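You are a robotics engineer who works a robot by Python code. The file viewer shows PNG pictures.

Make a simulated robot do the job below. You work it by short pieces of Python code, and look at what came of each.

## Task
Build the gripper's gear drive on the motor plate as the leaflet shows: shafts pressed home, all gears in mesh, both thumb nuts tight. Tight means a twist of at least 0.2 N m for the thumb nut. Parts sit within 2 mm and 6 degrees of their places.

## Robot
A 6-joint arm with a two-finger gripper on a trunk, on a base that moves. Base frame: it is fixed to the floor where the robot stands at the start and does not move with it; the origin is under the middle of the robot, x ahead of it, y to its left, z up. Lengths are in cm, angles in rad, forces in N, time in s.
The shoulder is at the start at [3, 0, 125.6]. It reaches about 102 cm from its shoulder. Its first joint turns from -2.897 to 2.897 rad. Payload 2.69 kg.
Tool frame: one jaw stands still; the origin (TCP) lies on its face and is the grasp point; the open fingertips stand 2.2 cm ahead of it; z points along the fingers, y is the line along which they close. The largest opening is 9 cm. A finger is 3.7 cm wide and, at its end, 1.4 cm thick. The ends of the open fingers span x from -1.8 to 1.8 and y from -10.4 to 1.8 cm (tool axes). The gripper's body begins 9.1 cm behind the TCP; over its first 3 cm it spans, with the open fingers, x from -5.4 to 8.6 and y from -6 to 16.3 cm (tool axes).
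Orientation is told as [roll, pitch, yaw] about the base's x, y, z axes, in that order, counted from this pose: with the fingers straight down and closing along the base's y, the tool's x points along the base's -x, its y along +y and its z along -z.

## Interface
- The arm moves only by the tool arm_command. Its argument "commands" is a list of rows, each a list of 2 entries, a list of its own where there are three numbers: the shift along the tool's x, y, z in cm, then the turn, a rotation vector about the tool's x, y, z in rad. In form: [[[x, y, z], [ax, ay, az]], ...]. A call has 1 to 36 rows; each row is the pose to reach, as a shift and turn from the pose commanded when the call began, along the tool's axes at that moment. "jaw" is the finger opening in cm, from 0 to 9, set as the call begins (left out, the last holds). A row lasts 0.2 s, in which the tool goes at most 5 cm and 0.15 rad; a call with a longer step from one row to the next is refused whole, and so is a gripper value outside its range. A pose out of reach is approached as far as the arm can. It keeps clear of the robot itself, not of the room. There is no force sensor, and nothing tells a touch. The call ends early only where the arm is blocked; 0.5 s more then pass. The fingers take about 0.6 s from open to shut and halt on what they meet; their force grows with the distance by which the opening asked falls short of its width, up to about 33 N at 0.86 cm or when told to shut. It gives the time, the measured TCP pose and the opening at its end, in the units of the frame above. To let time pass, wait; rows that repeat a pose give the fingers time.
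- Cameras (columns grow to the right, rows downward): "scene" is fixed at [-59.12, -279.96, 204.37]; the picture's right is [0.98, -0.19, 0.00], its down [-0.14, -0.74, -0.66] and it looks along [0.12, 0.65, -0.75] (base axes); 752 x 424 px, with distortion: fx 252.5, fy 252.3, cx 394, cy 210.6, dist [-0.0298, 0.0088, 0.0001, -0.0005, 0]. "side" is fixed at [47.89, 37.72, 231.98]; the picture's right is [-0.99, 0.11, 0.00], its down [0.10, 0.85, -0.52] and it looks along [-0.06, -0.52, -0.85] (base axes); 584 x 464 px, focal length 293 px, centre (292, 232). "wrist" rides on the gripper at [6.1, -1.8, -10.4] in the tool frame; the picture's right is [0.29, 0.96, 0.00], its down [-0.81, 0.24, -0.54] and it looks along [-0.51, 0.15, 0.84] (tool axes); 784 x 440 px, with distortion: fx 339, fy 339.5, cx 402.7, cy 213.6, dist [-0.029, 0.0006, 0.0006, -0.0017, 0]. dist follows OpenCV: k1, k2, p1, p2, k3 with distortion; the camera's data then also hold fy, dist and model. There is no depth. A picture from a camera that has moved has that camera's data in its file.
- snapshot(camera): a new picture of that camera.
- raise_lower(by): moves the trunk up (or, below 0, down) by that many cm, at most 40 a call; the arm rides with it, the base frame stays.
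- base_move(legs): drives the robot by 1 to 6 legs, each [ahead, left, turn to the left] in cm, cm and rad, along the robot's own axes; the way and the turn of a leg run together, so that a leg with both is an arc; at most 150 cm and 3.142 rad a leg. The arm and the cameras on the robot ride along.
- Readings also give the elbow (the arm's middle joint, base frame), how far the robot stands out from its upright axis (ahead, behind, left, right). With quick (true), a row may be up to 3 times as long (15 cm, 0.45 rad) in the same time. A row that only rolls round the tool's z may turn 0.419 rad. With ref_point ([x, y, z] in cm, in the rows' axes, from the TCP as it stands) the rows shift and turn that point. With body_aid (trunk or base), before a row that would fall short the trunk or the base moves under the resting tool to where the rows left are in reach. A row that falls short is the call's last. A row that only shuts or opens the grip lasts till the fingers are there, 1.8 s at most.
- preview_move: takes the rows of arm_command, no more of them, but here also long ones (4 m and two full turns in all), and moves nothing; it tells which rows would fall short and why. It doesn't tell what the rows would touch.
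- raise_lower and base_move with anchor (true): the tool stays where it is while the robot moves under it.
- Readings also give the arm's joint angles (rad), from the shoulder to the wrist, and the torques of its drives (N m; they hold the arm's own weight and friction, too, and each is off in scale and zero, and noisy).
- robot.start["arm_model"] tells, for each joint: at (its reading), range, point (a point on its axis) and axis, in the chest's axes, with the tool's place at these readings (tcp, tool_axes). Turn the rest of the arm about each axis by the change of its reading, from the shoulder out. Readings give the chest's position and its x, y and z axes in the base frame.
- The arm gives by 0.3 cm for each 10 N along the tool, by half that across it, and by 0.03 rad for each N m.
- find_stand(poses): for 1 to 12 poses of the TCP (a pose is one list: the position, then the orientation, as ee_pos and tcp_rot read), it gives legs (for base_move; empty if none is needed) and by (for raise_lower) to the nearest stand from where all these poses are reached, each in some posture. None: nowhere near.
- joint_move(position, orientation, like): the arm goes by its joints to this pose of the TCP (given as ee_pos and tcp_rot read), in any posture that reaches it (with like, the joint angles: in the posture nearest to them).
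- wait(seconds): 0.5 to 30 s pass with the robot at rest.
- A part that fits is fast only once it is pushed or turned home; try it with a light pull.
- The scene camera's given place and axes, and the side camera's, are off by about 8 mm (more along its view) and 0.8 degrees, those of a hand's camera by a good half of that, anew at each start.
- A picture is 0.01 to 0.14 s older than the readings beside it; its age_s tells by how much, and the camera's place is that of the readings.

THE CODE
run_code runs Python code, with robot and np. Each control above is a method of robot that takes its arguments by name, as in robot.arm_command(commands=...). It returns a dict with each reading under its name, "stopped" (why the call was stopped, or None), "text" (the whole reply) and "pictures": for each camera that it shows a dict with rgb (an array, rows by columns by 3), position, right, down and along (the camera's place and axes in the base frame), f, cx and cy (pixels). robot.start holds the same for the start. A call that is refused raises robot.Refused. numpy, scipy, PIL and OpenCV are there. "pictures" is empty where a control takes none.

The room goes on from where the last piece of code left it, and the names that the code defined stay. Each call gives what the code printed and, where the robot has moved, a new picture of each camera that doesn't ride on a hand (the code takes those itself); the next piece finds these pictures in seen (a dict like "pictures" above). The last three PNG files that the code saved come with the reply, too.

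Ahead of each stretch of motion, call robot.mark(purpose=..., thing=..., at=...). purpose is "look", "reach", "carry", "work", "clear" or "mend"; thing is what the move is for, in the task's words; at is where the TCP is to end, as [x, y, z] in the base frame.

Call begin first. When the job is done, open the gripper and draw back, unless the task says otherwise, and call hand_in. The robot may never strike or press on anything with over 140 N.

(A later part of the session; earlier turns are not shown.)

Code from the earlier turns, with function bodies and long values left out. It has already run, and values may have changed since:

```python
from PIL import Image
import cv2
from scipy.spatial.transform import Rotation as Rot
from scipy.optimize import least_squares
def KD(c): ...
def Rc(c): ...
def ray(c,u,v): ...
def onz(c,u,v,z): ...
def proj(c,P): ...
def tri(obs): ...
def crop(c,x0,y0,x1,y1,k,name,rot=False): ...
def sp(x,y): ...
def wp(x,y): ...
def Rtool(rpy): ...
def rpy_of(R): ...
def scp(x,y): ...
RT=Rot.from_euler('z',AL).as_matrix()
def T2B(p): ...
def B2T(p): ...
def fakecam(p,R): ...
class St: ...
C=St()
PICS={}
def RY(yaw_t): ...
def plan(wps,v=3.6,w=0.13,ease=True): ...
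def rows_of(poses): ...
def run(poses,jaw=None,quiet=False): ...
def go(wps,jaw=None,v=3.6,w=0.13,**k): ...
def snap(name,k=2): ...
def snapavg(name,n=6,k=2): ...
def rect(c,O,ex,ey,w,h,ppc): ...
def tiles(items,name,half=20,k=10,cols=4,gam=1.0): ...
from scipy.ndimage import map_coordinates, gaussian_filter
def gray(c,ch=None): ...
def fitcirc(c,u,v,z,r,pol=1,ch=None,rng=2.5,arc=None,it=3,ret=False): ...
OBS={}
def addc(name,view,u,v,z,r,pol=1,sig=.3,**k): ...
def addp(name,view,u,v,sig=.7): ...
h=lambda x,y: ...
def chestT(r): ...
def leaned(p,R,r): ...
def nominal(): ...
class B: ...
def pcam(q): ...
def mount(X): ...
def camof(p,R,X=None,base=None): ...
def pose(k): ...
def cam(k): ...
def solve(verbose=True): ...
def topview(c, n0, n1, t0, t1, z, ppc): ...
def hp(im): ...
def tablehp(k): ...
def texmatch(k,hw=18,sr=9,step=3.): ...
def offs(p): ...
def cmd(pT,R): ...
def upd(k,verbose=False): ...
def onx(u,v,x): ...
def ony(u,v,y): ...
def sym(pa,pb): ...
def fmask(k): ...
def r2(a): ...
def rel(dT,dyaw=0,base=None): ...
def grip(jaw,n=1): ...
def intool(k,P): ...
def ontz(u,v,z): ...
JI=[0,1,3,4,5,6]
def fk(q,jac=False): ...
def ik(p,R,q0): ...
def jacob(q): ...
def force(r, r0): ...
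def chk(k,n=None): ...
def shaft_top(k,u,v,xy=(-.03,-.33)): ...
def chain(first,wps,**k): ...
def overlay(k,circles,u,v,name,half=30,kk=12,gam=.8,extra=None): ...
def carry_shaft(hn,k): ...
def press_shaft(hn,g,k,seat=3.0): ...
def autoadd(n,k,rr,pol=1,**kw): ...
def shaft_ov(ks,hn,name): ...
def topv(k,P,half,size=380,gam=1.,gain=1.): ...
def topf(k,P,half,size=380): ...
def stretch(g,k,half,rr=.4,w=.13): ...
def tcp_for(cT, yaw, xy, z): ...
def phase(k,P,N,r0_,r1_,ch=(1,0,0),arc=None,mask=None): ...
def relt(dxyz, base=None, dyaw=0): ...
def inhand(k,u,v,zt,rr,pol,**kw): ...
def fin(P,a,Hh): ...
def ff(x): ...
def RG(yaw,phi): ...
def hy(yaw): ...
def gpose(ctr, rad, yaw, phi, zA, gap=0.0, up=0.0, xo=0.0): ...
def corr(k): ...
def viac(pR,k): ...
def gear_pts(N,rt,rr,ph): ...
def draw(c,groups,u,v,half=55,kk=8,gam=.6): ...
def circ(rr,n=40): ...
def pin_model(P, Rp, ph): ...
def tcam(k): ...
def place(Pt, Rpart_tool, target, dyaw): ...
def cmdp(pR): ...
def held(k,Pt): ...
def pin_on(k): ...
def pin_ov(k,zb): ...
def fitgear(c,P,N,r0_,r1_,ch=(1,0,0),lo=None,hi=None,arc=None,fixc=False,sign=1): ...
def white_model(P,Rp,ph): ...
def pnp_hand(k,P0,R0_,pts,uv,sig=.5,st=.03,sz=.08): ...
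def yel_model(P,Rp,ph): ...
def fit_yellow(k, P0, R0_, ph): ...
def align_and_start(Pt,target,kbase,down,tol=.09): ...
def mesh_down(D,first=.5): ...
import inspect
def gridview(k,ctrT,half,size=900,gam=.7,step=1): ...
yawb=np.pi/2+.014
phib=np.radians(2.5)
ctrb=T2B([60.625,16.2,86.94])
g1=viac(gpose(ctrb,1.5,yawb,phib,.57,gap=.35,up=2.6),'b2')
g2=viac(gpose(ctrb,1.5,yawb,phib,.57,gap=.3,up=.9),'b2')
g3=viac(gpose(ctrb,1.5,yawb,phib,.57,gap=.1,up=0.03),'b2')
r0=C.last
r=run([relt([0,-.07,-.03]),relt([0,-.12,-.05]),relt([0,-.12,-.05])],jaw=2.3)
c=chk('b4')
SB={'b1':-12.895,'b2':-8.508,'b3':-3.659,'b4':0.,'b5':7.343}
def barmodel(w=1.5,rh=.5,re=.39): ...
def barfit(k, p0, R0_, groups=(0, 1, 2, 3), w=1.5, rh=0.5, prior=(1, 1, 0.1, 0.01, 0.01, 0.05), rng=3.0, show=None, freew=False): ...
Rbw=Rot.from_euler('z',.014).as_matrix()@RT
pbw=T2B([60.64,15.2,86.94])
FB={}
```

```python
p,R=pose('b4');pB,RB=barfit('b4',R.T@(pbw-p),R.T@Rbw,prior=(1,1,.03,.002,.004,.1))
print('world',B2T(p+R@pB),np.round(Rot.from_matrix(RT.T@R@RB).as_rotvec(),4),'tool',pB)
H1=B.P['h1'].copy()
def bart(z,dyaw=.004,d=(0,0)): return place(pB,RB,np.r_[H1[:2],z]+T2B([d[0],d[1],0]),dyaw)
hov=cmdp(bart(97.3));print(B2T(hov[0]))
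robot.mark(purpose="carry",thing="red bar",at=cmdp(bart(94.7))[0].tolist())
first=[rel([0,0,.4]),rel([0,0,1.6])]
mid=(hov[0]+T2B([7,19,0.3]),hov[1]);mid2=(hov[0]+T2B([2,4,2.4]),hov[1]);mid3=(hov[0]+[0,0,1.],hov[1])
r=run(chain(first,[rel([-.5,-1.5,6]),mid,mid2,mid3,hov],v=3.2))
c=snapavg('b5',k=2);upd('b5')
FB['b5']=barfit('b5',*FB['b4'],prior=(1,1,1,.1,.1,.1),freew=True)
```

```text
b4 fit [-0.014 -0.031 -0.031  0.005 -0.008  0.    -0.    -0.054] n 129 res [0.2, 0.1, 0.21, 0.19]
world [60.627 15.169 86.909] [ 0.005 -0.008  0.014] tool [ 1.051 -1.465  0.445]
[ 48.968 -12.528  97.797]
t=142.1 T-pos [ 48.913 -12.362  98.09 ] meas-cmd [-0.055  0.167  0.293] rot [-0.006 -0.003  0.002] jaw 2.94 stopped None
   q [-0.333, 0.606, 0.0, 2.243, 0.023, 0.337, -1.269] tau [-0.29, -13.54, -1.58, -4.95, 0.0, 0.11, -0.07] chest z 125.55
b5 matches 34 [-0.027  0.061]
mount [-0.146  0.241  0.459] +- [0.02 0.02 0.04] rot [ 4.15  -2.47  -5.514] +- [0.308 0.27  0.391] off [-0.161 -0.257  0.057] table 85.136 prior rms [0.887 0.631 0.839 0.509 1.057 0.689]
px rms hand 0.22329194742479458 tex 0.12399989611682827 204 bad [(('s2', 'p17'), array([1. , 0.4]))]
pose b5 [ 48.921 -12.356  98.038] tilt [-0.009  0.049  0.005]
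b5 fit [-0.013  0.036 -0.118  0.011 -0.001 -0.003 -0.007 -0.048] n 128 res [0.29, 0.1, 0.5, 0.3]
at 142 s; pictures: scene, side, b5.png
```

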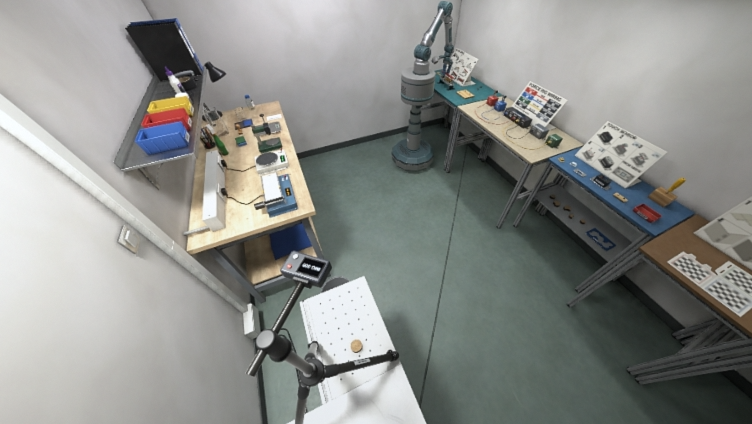

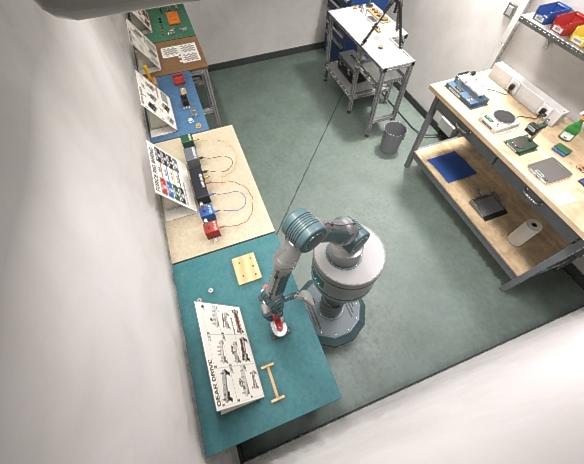

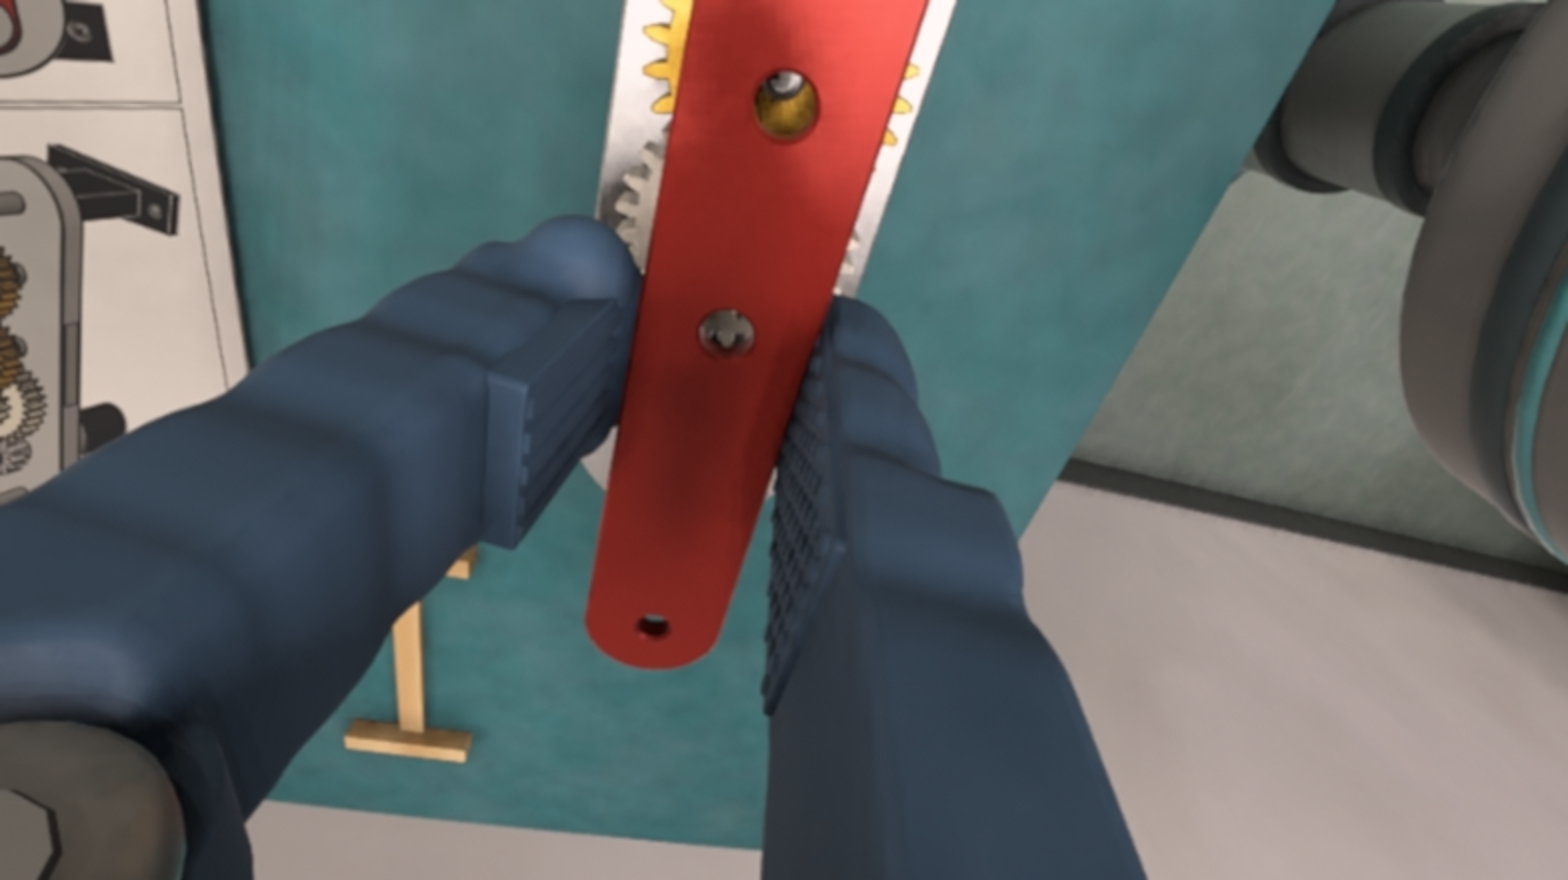

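```python
def edge50(im,uv,nn,rng=3.5,lin=1.):
    s=np.arange(-rng,rng+.01,.1);S=uv[:,None]+s[None,:,None]*nn[:,None]
    V=np.stack([map_coordinates((im[...,i]/255)**lin,[S[...,1],S[...,0]],order=3,mode='nearest') for i in range(3)],-1)
    L=V@np.array([.3,.59,.11]);a=V[:,:6].mean(1);b=V[:,-6:].mean(1);d=b-a;al=((V-a[:,None])*d[:,None]).sum(-1)/((d*d).sum(1)[:,None]+1e-9)
    out=[]
    for q in al:
        j=np.where((q[:-1]<.5)&(q[1:]>=.5))[0]
        out.append(np.nan if len(j)!=1 else s[j[0]]+.1*(.5-q[j[0]])/(q[j[0]+1]-q[j[0]]))
    return np.array(out),np.linalg.norm(d,axis=1)
def lineedge(k,n0,ts,z,sg,rng=3.5,c=None,lin=1.):
    c=c or cam(k);n=np.full(len(ts),float(n0))
    for it in range(3):
        P=np.array([T2B([a,t,z]) for a,t in zip(n,ts)]);uv=proj(c,P);q=proj(c,P+T2B([.1*sg,0,0]))-uv;sc=np.linalg.norm(q,axis=1);nn=q/sc[:,None]
        e,ct=edge50(PICS[k]['f32'],uv,nn,rng,lin);nf=n+sg*e/sc*.1;n=np.where(np.isnan(nf),n,nf)
    return nf
np.set_printoptions(precision=3,suppress=True,linewidth=200)
for k,ts in [('b0',np.arange(-26,-7,2.)),('y12',np.arange(-26,-7,2.)),('b1',np.arange(-10,-6,1.)),('b5',np.arange(-19,-12.9,1.))]:
    a=lineedge(k,54.0,ts,91.07,1,rng=5);b=lineedge(k,46.75,ts,91.07,-1,rng=5);print(k,ts,'\n far',a,'\n near',b,'\n mid',(a+b)/2)
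p,R=pose('b5');pw=p+R@pB;zb=pw[2];print('bar',B2T(pw),Rot.from_matrix(RT.T@R@RB).as_rotvec())
for n in SB: print(n,B2T(pw+R@RB@np.array([0,SB[n],0])))
```

```text
b0 [-26. -24. -22. -20. -18. -16. -14. -12. -10.  -8.] 
 far [53.727 53.777 53.751 53.764 53.754 53.758 53.751 53.725 53.727 53.736] 
 near [47.11  47.056 47.032 47.029 47.006 46.967 46.961 46.932 46.933 46.927] 
 mid [50.419 50.416 50.391 50.396 50.38  50.363 50.356 50.328 50.33  50.331]
y12 [-26. -24. -22. -20. -18. -16. -14. -12. -10.  -8.] 
 far [   nan 53.806    nan 54.035 53.747 53.754 53.601 53.751 53.723 53.69 ] 
 near [46.57  47.051 46.703 46.762    nan 46.934 46.924 46.902 46.912 46.908] 
 mid [   nan 50.429    nan 50.398    nan 50.344 50.263 50.326 50.318 50.299]
b1 [-10.  -9.  -8.  -7.] 
 far [53.974 53.735 53.726 53.712] 
 near [46.944 46.944 46.94  46.944] 
 mid [50.459 50.34  50.333 50.328]
b5 [-19. -18. -17. -16. -15. -14. -13.] 
 far [54.025 53.864 53.763 53.754 53.756 53.768 53.689] 
 near [47.03  47.026 47.003 47.025 47.013 47.014 47.017] 
 mid [50.527 50.445 50.383 50.39  50.385 50.391 50.353]
bar [ 50.368 -13.404  97.531] [-0.002 -0.003  0.007]
b1 [ 50.452 -26.299  97.558]
b2 [ 50.424 -21.912  97.549]
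b3 [ 50.392 -17.063  97.539]
b4 [ 50.368 -13.404  97.531]
b5 [50.321 -6.061 97.516]
at 142 s; pictures: none, as the robot has not moved
```

```python
def barfit2(k,p0,R0_,prior=(1,1,1,.1,.01,.1),lin=1.,holes=True):
    c=tcam(k);im=PICS[k]['f32'];P,N,G=barmodel(1.5,.5,.39);m=(G<2)|((G<4)&holes);P,N,G=P[m],N[m],G[m];x=np.zeros(8)
    def W(x,Q): return p0+R0_@x[:3]+Q@(R0_@Rot.from_rotvec(x[3:6]).as_matrix()).T
    def Px(x): return P+N*np.where(G<2,x[6],-x[7])[:,None]
    for it in range(3):
        uv=proj(c,W(x,Px(x)));T_=np.cross(N,[0,0,1.]);tg=proj(c,W(x,Px(x)+.02*T_))-uv;nn=np.c_[tg[:,1],-tg[:,0]];nn/=np.linalg.norm(nn,axis=1)[:,None]
        nn*=np.sign(((proj(c,W(x,Px(x)+.02*N))-uv)*nn).sum(1))[:,None]
        e,ct=edge50(im,uv,nn,3.,lin);e2,ct2=edge50(im,uv,nn,1.8,lin);e=np.where(G<2,e,e2);ok=~np.isnan(e)&(uv[:,1]>4);E=uv+np.nan_to_num(e)[:,None]*nn
        def res(x): return np.r_[((((proj(c,W(x,Px(x)))-E)*nn).sum(1))/np.where(G<2,.3,.6))[ok],x[:6]/np.array(prior),x[6]/.01,x[7]/.1]
        so=least_squares(res,x,loss='soft_l1');x=so.x
    e=so.fun[:ok.sum()]*.3
    print(k,'fit',np.round(x,4).tolist(),'n',ok.sum(),'res',[round(float(np.median(abs(e[G[ok]==q]))),2) for q in np.unique(G)])
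    return p0+R0_@x[:3],R0_@Rot.from_rotvec(x[3:6]).as_matrix()
for lin in (1.,2.2):
    for k in ['b4','b5']: barfit2(k,pB,RB,lin=lin)
u,v=proj(cam('b5'),B.P['h2']+[0,0,3.6])[0];print(u,v)
tiles([('b5',u,v),('b4',u,v),('b5',326,318),('b4',326,318),('b5',363,166),('b4',363,166)],'a.png',half=32,k=8,cols=2,gam=.7)
```

```text
b4 fit [0.0025, 0.0583, -0.0901, 0.0048, -0.0013, 0.0011, 0.0056, 0.0007] n 132 res [0.14, 0.07, 0.12, 0.13]
b5 fit [0.003, -0.0137, 0.0904, -0.0102, 0.0071, -0.0024, -0.0209, -0.0355] n 132 res [0.07, 0.15, 0.11, 0.2]
b4 fit [0.0015, 0.0524, -0.075, 0.0038, -0.0084, 0.0018, -0.0109, 0.0044] n 132 res [0.15, 0.13, 0.14, 0.1]
b5 fit [-0.0028, 0.0232, 0.0219, -0.0055, 0.0046, -0.0025, -0.0004, -0.0014] n 132 res [0.09, 0.13, 0.08, 0.21]
390.8766610602007 38.332525759577806
at 142 s; pictures: a.png
```

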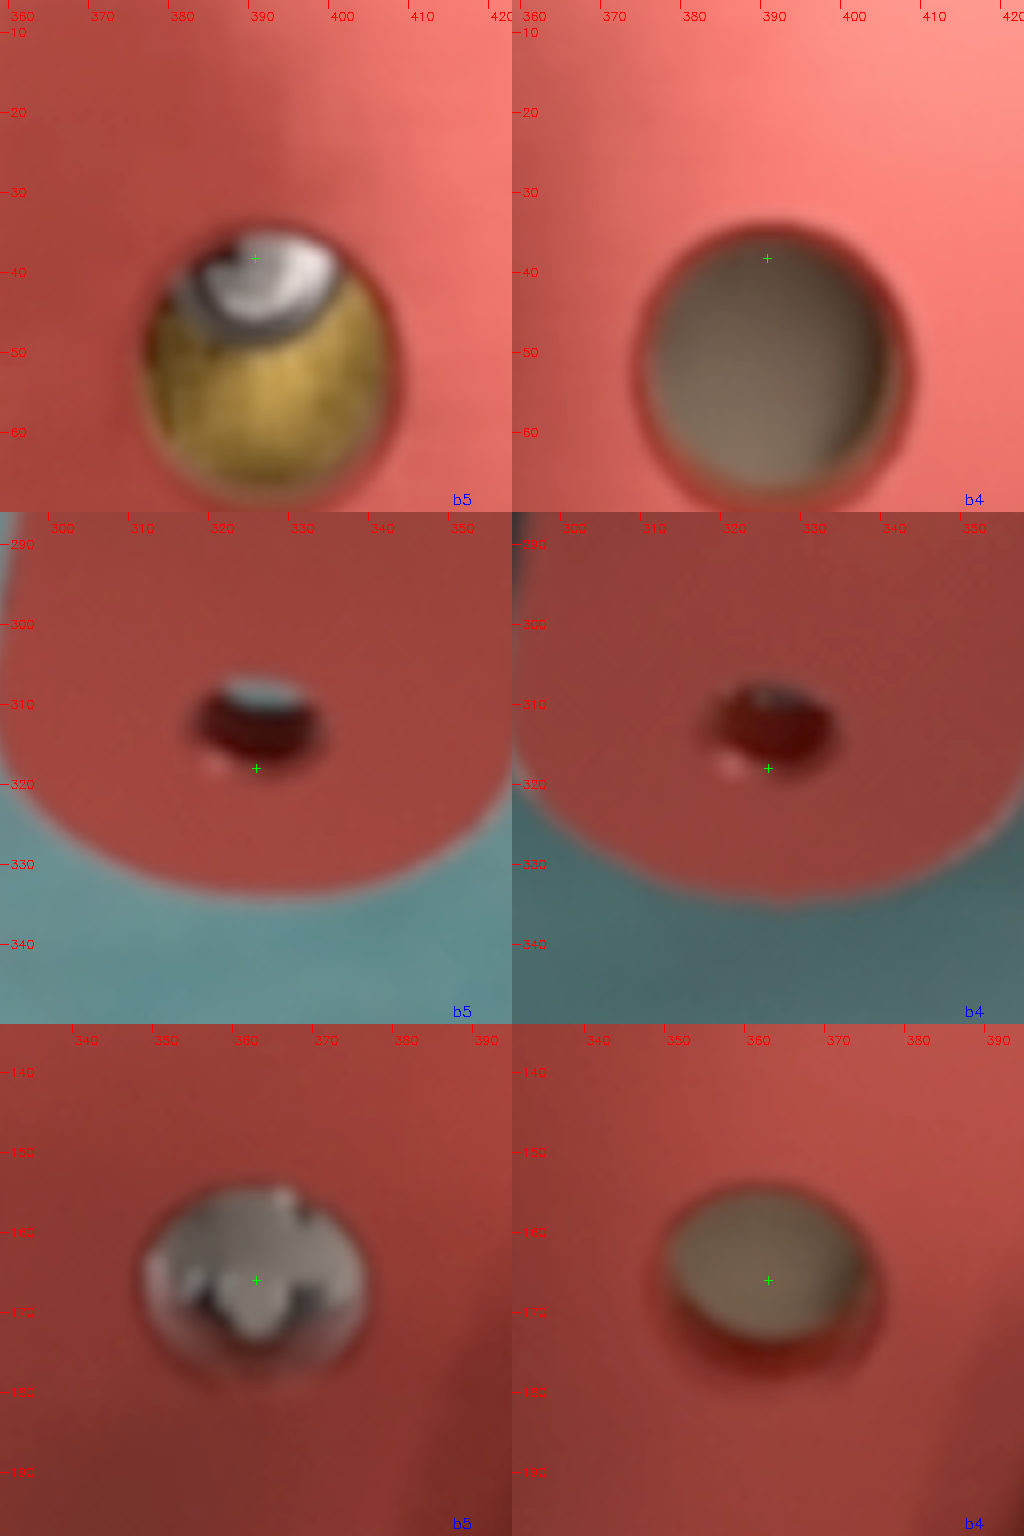

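```python
pB,RB=barfit2('b5',pB,RB,lin=2.2,prior=(1,1,.05,.006,.004,.1))
def barerr(k,pb=None,Rb_=None):
    p,R=pose(k);pb=pB if pb is None else pb;Rb_=RB if Rb_ is None else Rb_
    for n,m in [('b1','pR'),('b3','h2'),('b4','h1'),('b5','pL')]:
        q=p+R@(pb+Rb_@np.array([0,SB[n],0]));print('  ',n,'err',B2T(q-B.P[m])[:2],'top z',round(q[2],3))
    print('   rot',Rot.from_matrix(RT.T@R@Rb_).as_rotvec())
barerr('b5')
r=run([rel([0.01,-.04,-.4]),rel([0.02,-.07,-.75]),rel([0.02,-.07,-.85])])
c=snapavg('b6',k=0);upd('b6');barerr('b6')
```

```text
b5 fit [-0.0042, 0.0247, 0.0135, -0.0049, 0.0015, -0.0024, 0.0011, -0.001] n 132 res [0.09, 0.14, 0.07, 0.2]
   b1 err [0.012 0.111] top z 97.634
   b3 err [0.002 0.111] top z 97.57
   b4 err [-0.001  0.111] top z 97.544
   b5 err [0.033 0.11 ] top z 97.493
   rot [-0.007 -0.001  0.004]
t=142.8 T-pos [ 48.909 -12.463  97.15 ] meas-cmd [-0.079  0.135  0.203] rot [-0.004 -0.001  0.002] jaw 2.94 stopped None
   q [-0.33, 0.63, 0.0, 2.243, 0.024, 0.314, -1.274] tau [0.5, -13.96, -1.55, -4.57, -0.01, 0.11, -0.15] chest z 125.55
b6 matches 34 [-0.003  0.193]
mount [-0.146  0.24   0.459] +- [0.02 0.02 0.04] rot [ 4.168 -2.471 -5.543] +- [0.308 0.27  0.389] off [-0.161 -0.259  0.06 ] table 85.136 prior rms [0.886 0.628 0.835 0.508 1.056 0.691]
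px rms hand 0.22373777203748615 tex 0.12262333752451582 206 bad [(('s2', 'p17'), array([1. , 0.4]))]
pose b6 [ 48.883 -12.497  97.076] tilt [-0.008  0.05   0.005]
   b1 err [-0.034 -0.03 ] top z 96.658
   b3 err [-0.04  -0.031] top z 96.603
   b4 err [-0.041 -0.03 ] top z 96.581
   b5 err [-0.004 -0.031] top z 96.537
   rot [-0.006 -0.001  0.004]
at 143 s; pictures: scene, side
```

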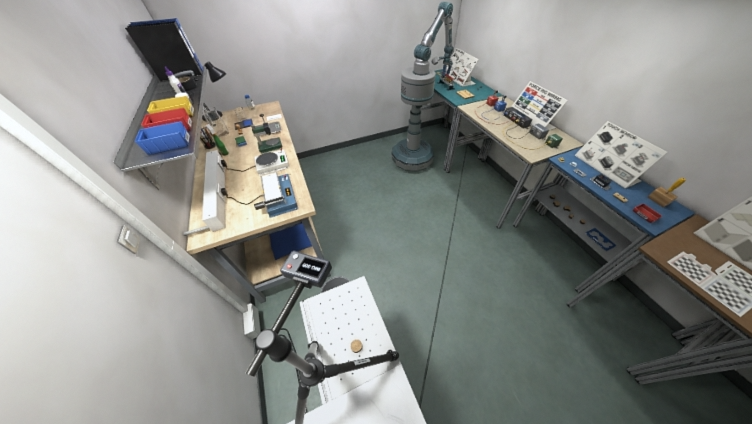

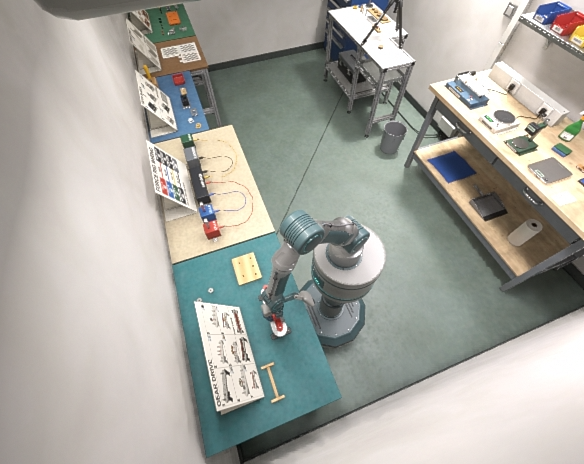

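```python
r0b=C.last
r=run([rel([0.04,.02,-.2]),rel([0.04,.02,-.45]),rel([0.04,.02,-.7])])
print('F',force(r,r0b))
c=chk('b7');pb7,Rb7=barfit2('b7',pB,RB,lin=2.2);barerr('b7');barerr('b7',pb7,Rb7)
Image.fromarray(c['rgb']).resize((1568,880),Image.BICUBIC).save('a.png')
```

```text
t=143.7 T-pos [ 48.955 -12.444  96.3  ] meas-cmd [-0.073  0.134  0.053] rot [-0.004 -0.001  0.002] jaw 2.94 stopped None
   q [-0.33, 0.649, 0.0, 2.238, 0.028, 0.3, -1.278] tau [0.26, -13.89, -1.68, -4.85, 0.03, 0.13, -0.07] chest z 125.55
F [-0.035 -0.655  0.084]
b7 matches 35 [-0.046  0.184]
mount [-0.145  0.241  0.459] +- [0.02 0.02 0.04] rot [ 4.17 -2.48 -5.57] +- [0.308 0.269 0.389] off [-0.161 -0.259  0.061] table 85.136 prior rms [0.882 0.624 0.836 0.509 1.049 0.686]
px rms hand 0.22395995532545776 tex 0.12139362865238468 206 bad [(('s2', 'p17'), array([1. , 0.4]))]
pose b7 [ 48.952 -12.491  96.328] tilt [-0.008  0.05   0.005]
b7 fit [0.002, -0.0024, 0.0081, -0.0006, 0.0042, -0.0001, -0.0019, -0.0066] n 132 res [0.08, 0.14, 0.12, 0.08]
   b1 err [ 0.036 -0.024] top z 95.905
   b3 err [ 0.029 -0.025] top z 95.853
   b4 err [ 0.027 -0.024] top z 95.832
   b5 err [ 0.063 -0.025] top z 95.79
   rot [-0.006 -0.     0.004]
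   b1 err [ 0.037 -0.026] top z 95.921
   b3 err [ 0.031 -0.027] top z 95.863
   b4 err [ 0.029 -0.027] top z 95.84
   b5 err [ 0.066 -0.027] top z 95.794
   rot [-0.006  0.004  0.004]
at 144 s; pictures: scene, side, a.png
```

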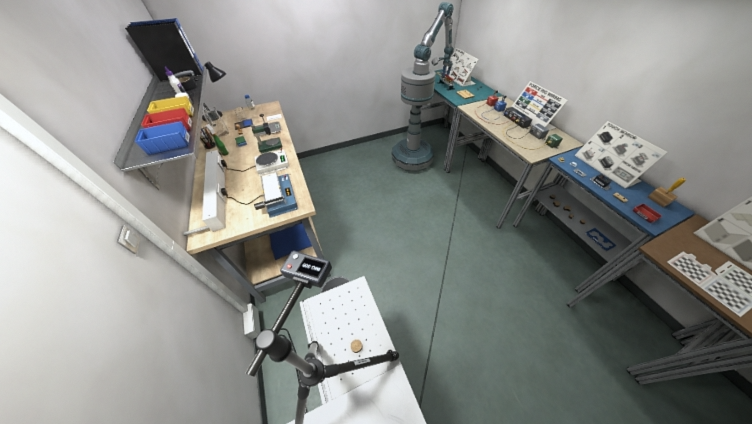

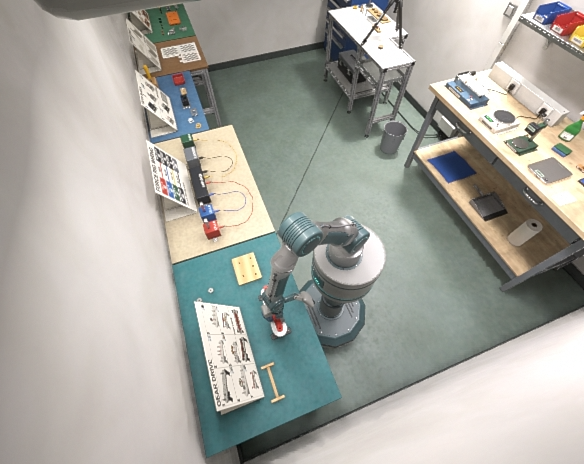

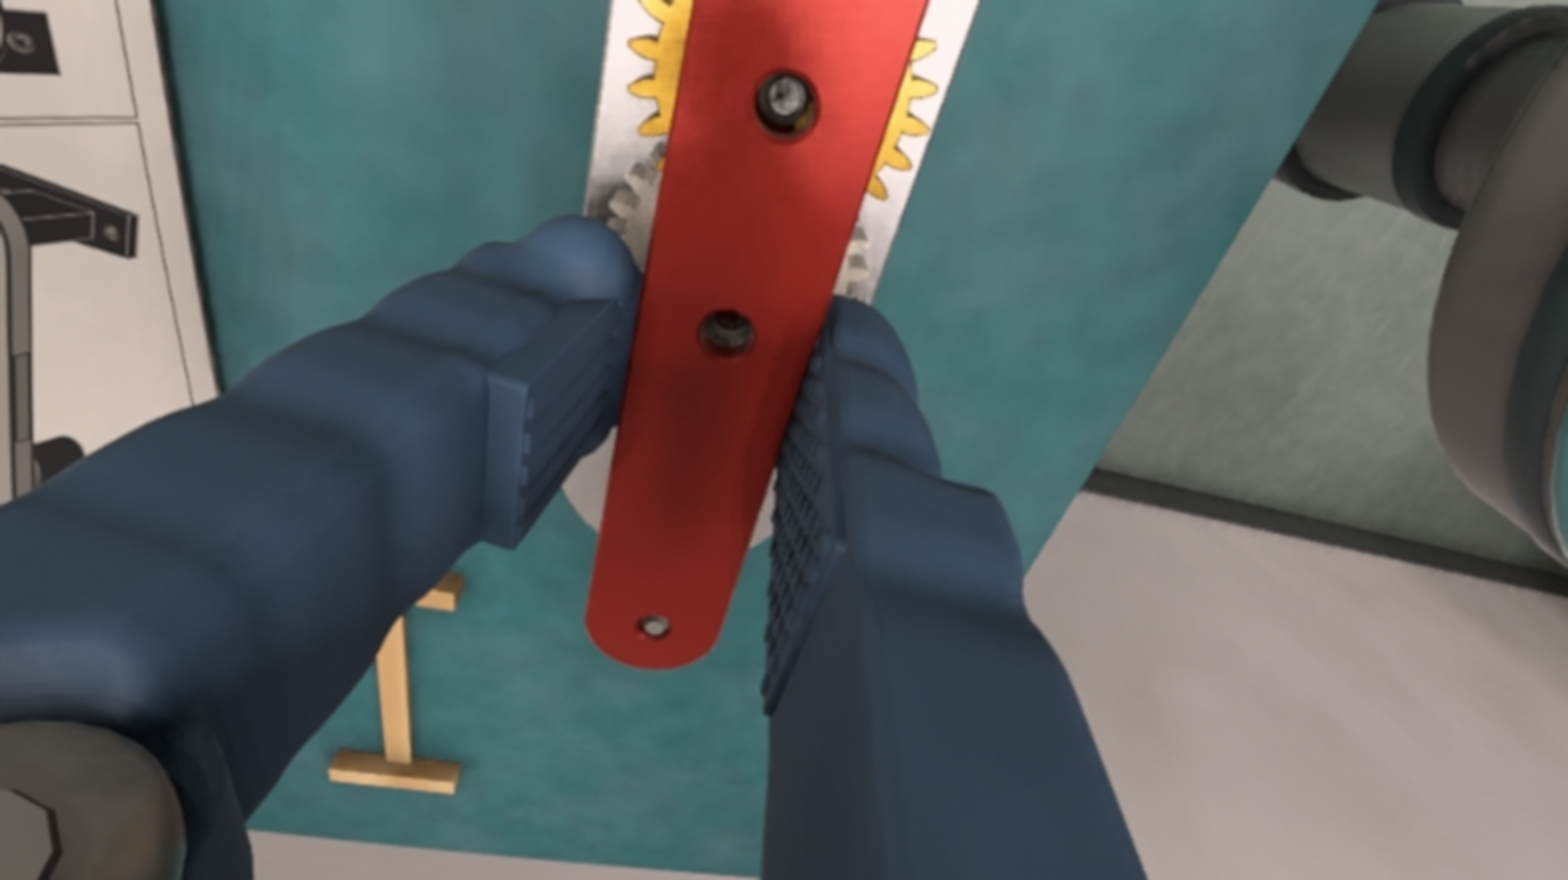

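```python
def relr(dT,rv,base=None):
    p,R=base or (C.p,C.R);return p+T2B(dT),Rot.from_rotvec(T2B(rv)).as_matrix()@R
r=run([relr([-.02,.01,-z],[.005*min(1,z/.6),0,0]) for z in (.25,.55,.85,1.1,1.2)])
print('F',force(r,r0b))
c=chk('b8');pb8,Rb8=barfit2('b8',pB,RB,lin=2.2);barerr('b8');barerr('b8',pb8,Rb8)
Image.fromarray(c['rgb']).resize((1568,880),Image.BICUBIC).save('a.png')
```

```text
t=145.0 T-pos [ 48.892 -12.49   95.08 ] meas-cmd [-0.116  0.078  0.033] rot [-0.002 -0.004  0.002] jaw 2.94 stopped None
   q [-0.326, 0.681, 0.0, 2.236, 0.056, 0.269, -1.309] tau [-0.32, -13.37, -1.34, -4.48, 0.0, 0.12, -0.08] chest z 125.55
F [ 0.537 -1.814  1.483]
b8 matches 36 [-0.063  0.065]
mount [-0.145  0.241  0.459] +- [0.02 0.02 0.04] rot [ 4.169 -2.474 -5.583] +- [0.307 0.269 0.388] off [-0.16  -0.258  0.06 ] table 85.136 prior rms [0.878 0.624 0.832 0.513 1.042 0.681]
px rms hand 0.22388390579868617 tex 0.12059845242168876 206 bad [(('s2', 'p17'), array([1. , 0.4]))]
pose b8 [ 48.916 -12.484  95.132] tilt [-0.     0.048  0.005]
b8 fit [0.0047, 0.0078, 0.022, -0.0029, 0.0062, 0.0004, -0.0034, 0.009] n 132 res [0.08, 0.15, 0.02, 0.04]
   b1 err [-0.    -0.014] top z 94.61
   b3 err [-0.007 -0.015] top z 94.625
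   b4 err [-0.008 -0.014] top z 94.631
   b5 err [ 0.029 -0.014] top z 94.644
   rot [ 0.002 -0.002  0.004]
   b1 err [ 0.009 -0.006] top z 94.669
   b3 err [-0.001 -0.007] top z 94.658
   b4 err [-0.004 -0.006] top z 94.653
   b5 err [ 0.031 -0.007] top z 94.644
   rot [-0.001  0.004  0.004]
at 145 s; pictures: scene, side, a.png
```

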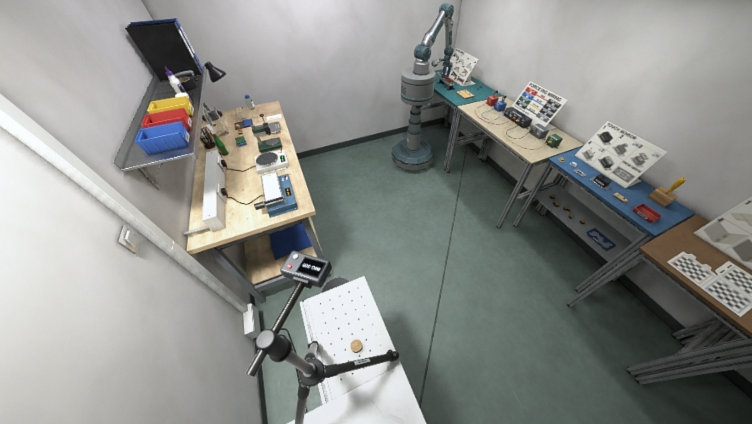

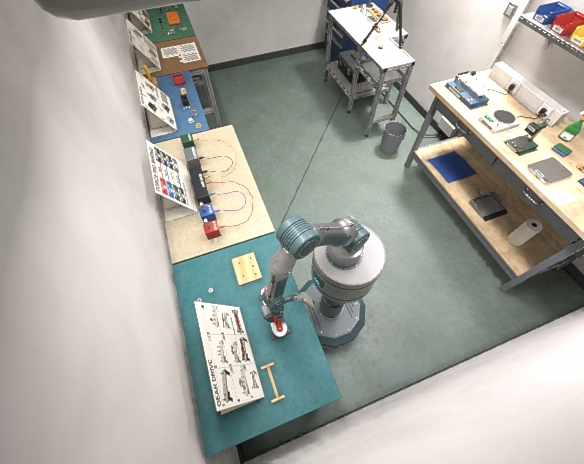

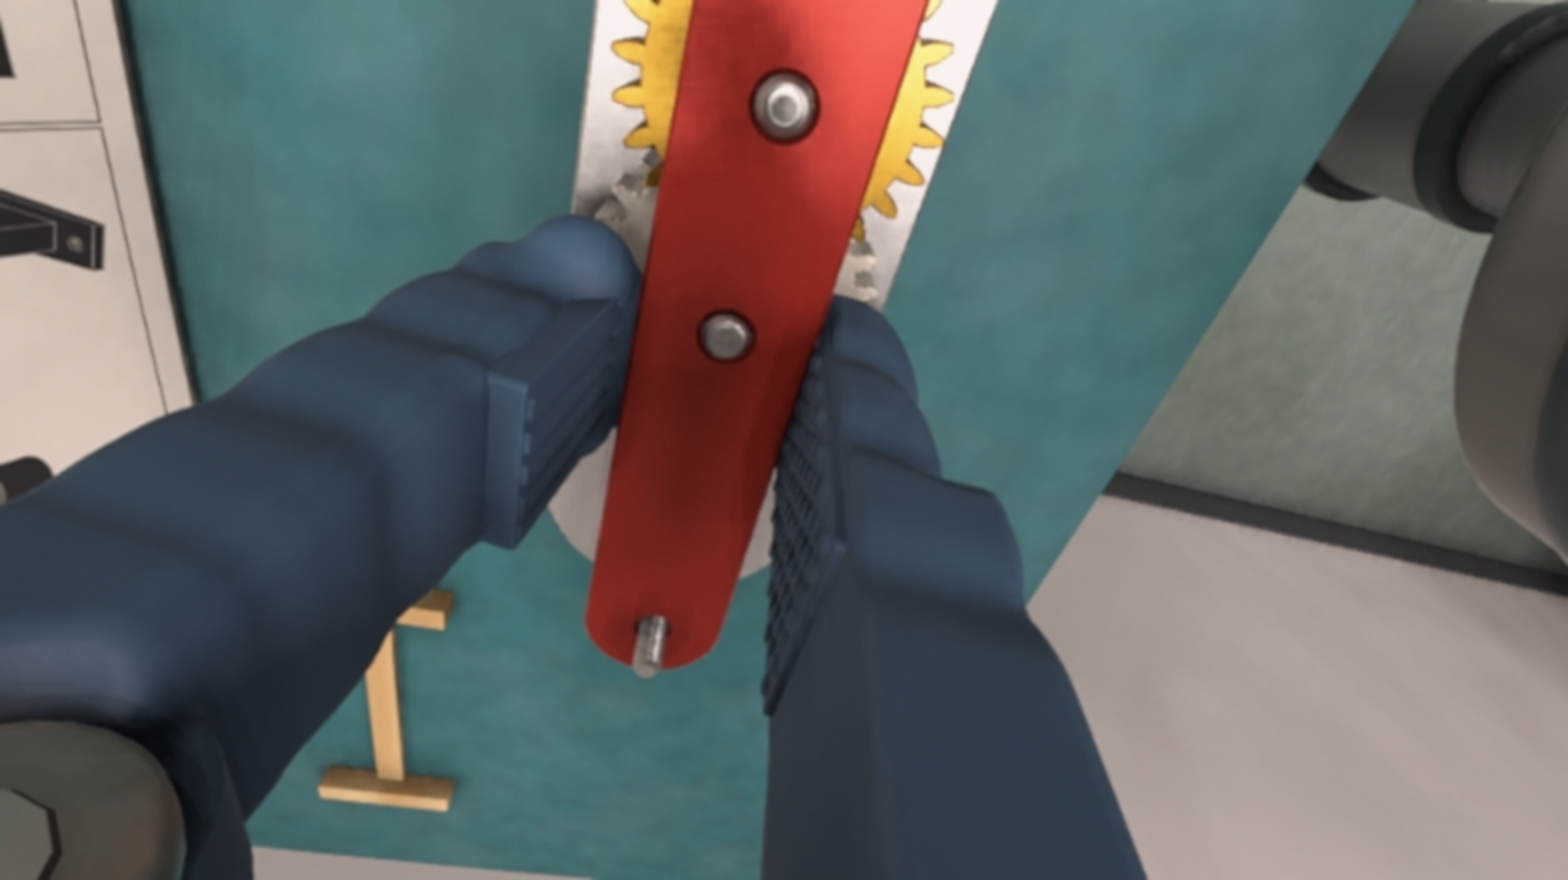

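```python
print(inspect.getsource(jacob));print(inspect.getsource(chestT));print(JI)
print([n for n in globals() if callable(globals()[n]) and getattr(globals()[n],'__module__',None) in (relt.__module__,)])
print(robot.start['arm_model'])
print(OBS['n2'],OBS['n1'])
for k in PICS:
    if k in B.V:
        u,v=proj(cam(k),T2B([84,-35.9,86.5]))[0];d=T2B([84,-35.9,86.5])-cam(k)['position']
        if 0<u<784 and 0<v<440 and d@cam(k)['along']>0: print(k,round(u),round(v),round(np.linalg.norm(d)),end='; ')
```

```text
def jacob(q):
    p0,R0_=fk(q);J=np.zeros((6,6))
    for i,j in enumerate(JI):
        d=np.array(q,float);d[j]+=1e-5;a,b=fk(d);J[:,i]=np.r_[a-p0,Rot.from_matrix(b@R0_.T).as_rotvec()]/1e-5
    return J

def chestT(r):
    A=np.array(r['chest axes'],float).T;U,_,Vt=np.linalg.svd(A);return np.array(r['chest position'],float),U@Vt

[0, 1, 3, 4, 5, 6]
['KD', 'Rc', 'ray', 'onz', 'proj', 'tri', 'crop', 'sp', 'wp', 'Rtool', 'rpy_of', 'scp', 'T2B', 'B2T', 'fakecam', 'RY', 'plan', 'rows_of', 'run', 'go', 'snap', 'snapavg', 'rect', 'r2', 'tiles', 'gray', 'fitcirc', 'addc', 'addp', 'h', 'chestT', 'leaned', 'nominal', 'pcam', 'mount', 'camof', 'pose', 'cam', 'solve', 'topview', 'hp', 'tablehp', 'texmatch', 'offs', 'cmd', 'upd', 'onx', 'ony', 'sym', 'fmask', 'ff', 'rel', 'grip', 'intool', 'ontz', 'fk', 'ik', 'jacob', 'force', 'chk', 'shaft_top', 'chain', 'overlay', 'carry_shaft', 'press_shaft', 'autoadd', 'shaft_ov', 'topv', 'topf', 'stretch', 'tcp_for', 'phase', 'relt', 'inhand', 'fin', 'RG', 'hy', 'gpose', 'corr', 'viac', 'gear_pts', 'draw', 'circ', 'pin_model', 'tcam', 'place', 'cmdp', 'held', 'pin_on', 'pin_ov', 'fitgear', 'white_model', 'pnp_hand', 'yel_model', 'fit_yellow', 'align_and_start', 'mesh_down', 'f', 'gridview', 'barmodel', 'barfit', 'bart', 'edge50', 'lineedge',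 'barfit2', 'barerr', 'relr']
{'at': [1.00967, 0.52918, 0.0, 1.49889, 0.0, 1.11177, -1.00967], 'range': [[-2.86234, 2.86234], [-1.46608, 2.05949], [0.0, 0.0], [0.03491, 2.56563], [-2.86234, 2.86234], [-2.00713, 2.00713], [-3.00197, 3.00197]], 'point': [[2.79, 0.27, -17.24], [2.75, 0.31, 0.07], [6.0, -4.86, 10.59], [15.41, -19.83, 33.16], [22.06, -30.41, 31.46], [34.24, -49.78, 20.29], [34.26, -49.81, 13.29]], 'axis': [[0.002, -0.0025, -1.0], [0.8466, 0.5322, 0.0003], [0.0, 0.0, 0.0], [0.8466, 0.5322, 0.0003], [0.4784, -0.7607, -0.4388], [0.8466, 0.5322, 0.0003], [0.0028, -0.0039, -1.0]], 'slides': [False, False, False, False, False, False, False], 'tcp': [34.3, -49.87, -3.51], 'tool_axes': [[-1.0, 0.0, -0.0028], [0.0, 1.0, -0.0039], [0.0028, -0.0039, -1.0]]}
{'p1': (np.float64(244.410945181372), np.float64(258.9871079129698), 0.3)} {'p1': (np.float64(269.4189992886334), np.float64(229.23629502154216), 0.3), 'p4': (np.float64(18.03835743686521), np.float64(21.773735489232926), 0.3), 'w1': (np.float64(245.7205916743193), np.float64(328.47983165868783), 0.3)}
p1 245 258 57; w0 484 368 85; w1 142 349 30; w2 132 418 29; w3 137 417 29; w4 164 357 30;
at 145 s; pictures: none, as the robot has not moved
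```

```python
it=[('p1',245,258),('p1',269,229),('w1',246,328),('w1',142,349),('w2',132,418),('w4',164,357)]
for k in ['w2','w4']:
    u,v=proj(cam(k),B.P['n1'])[0];it.append((k,u,v))
tiles(it,'a.png',half=30,k=8,cols=4,gam=.8)
Image.fromarray(PICS['w1']['rgb']).resize((1568,880),Image.BICUBIC).save('b.png')
Image.fromarray(PICS['p1']['rgb']).resize((1568,880),Image.BICUBIC).save('c.png')
```

```text
at 145 s; pictures: a.png, b.png, c.png
```

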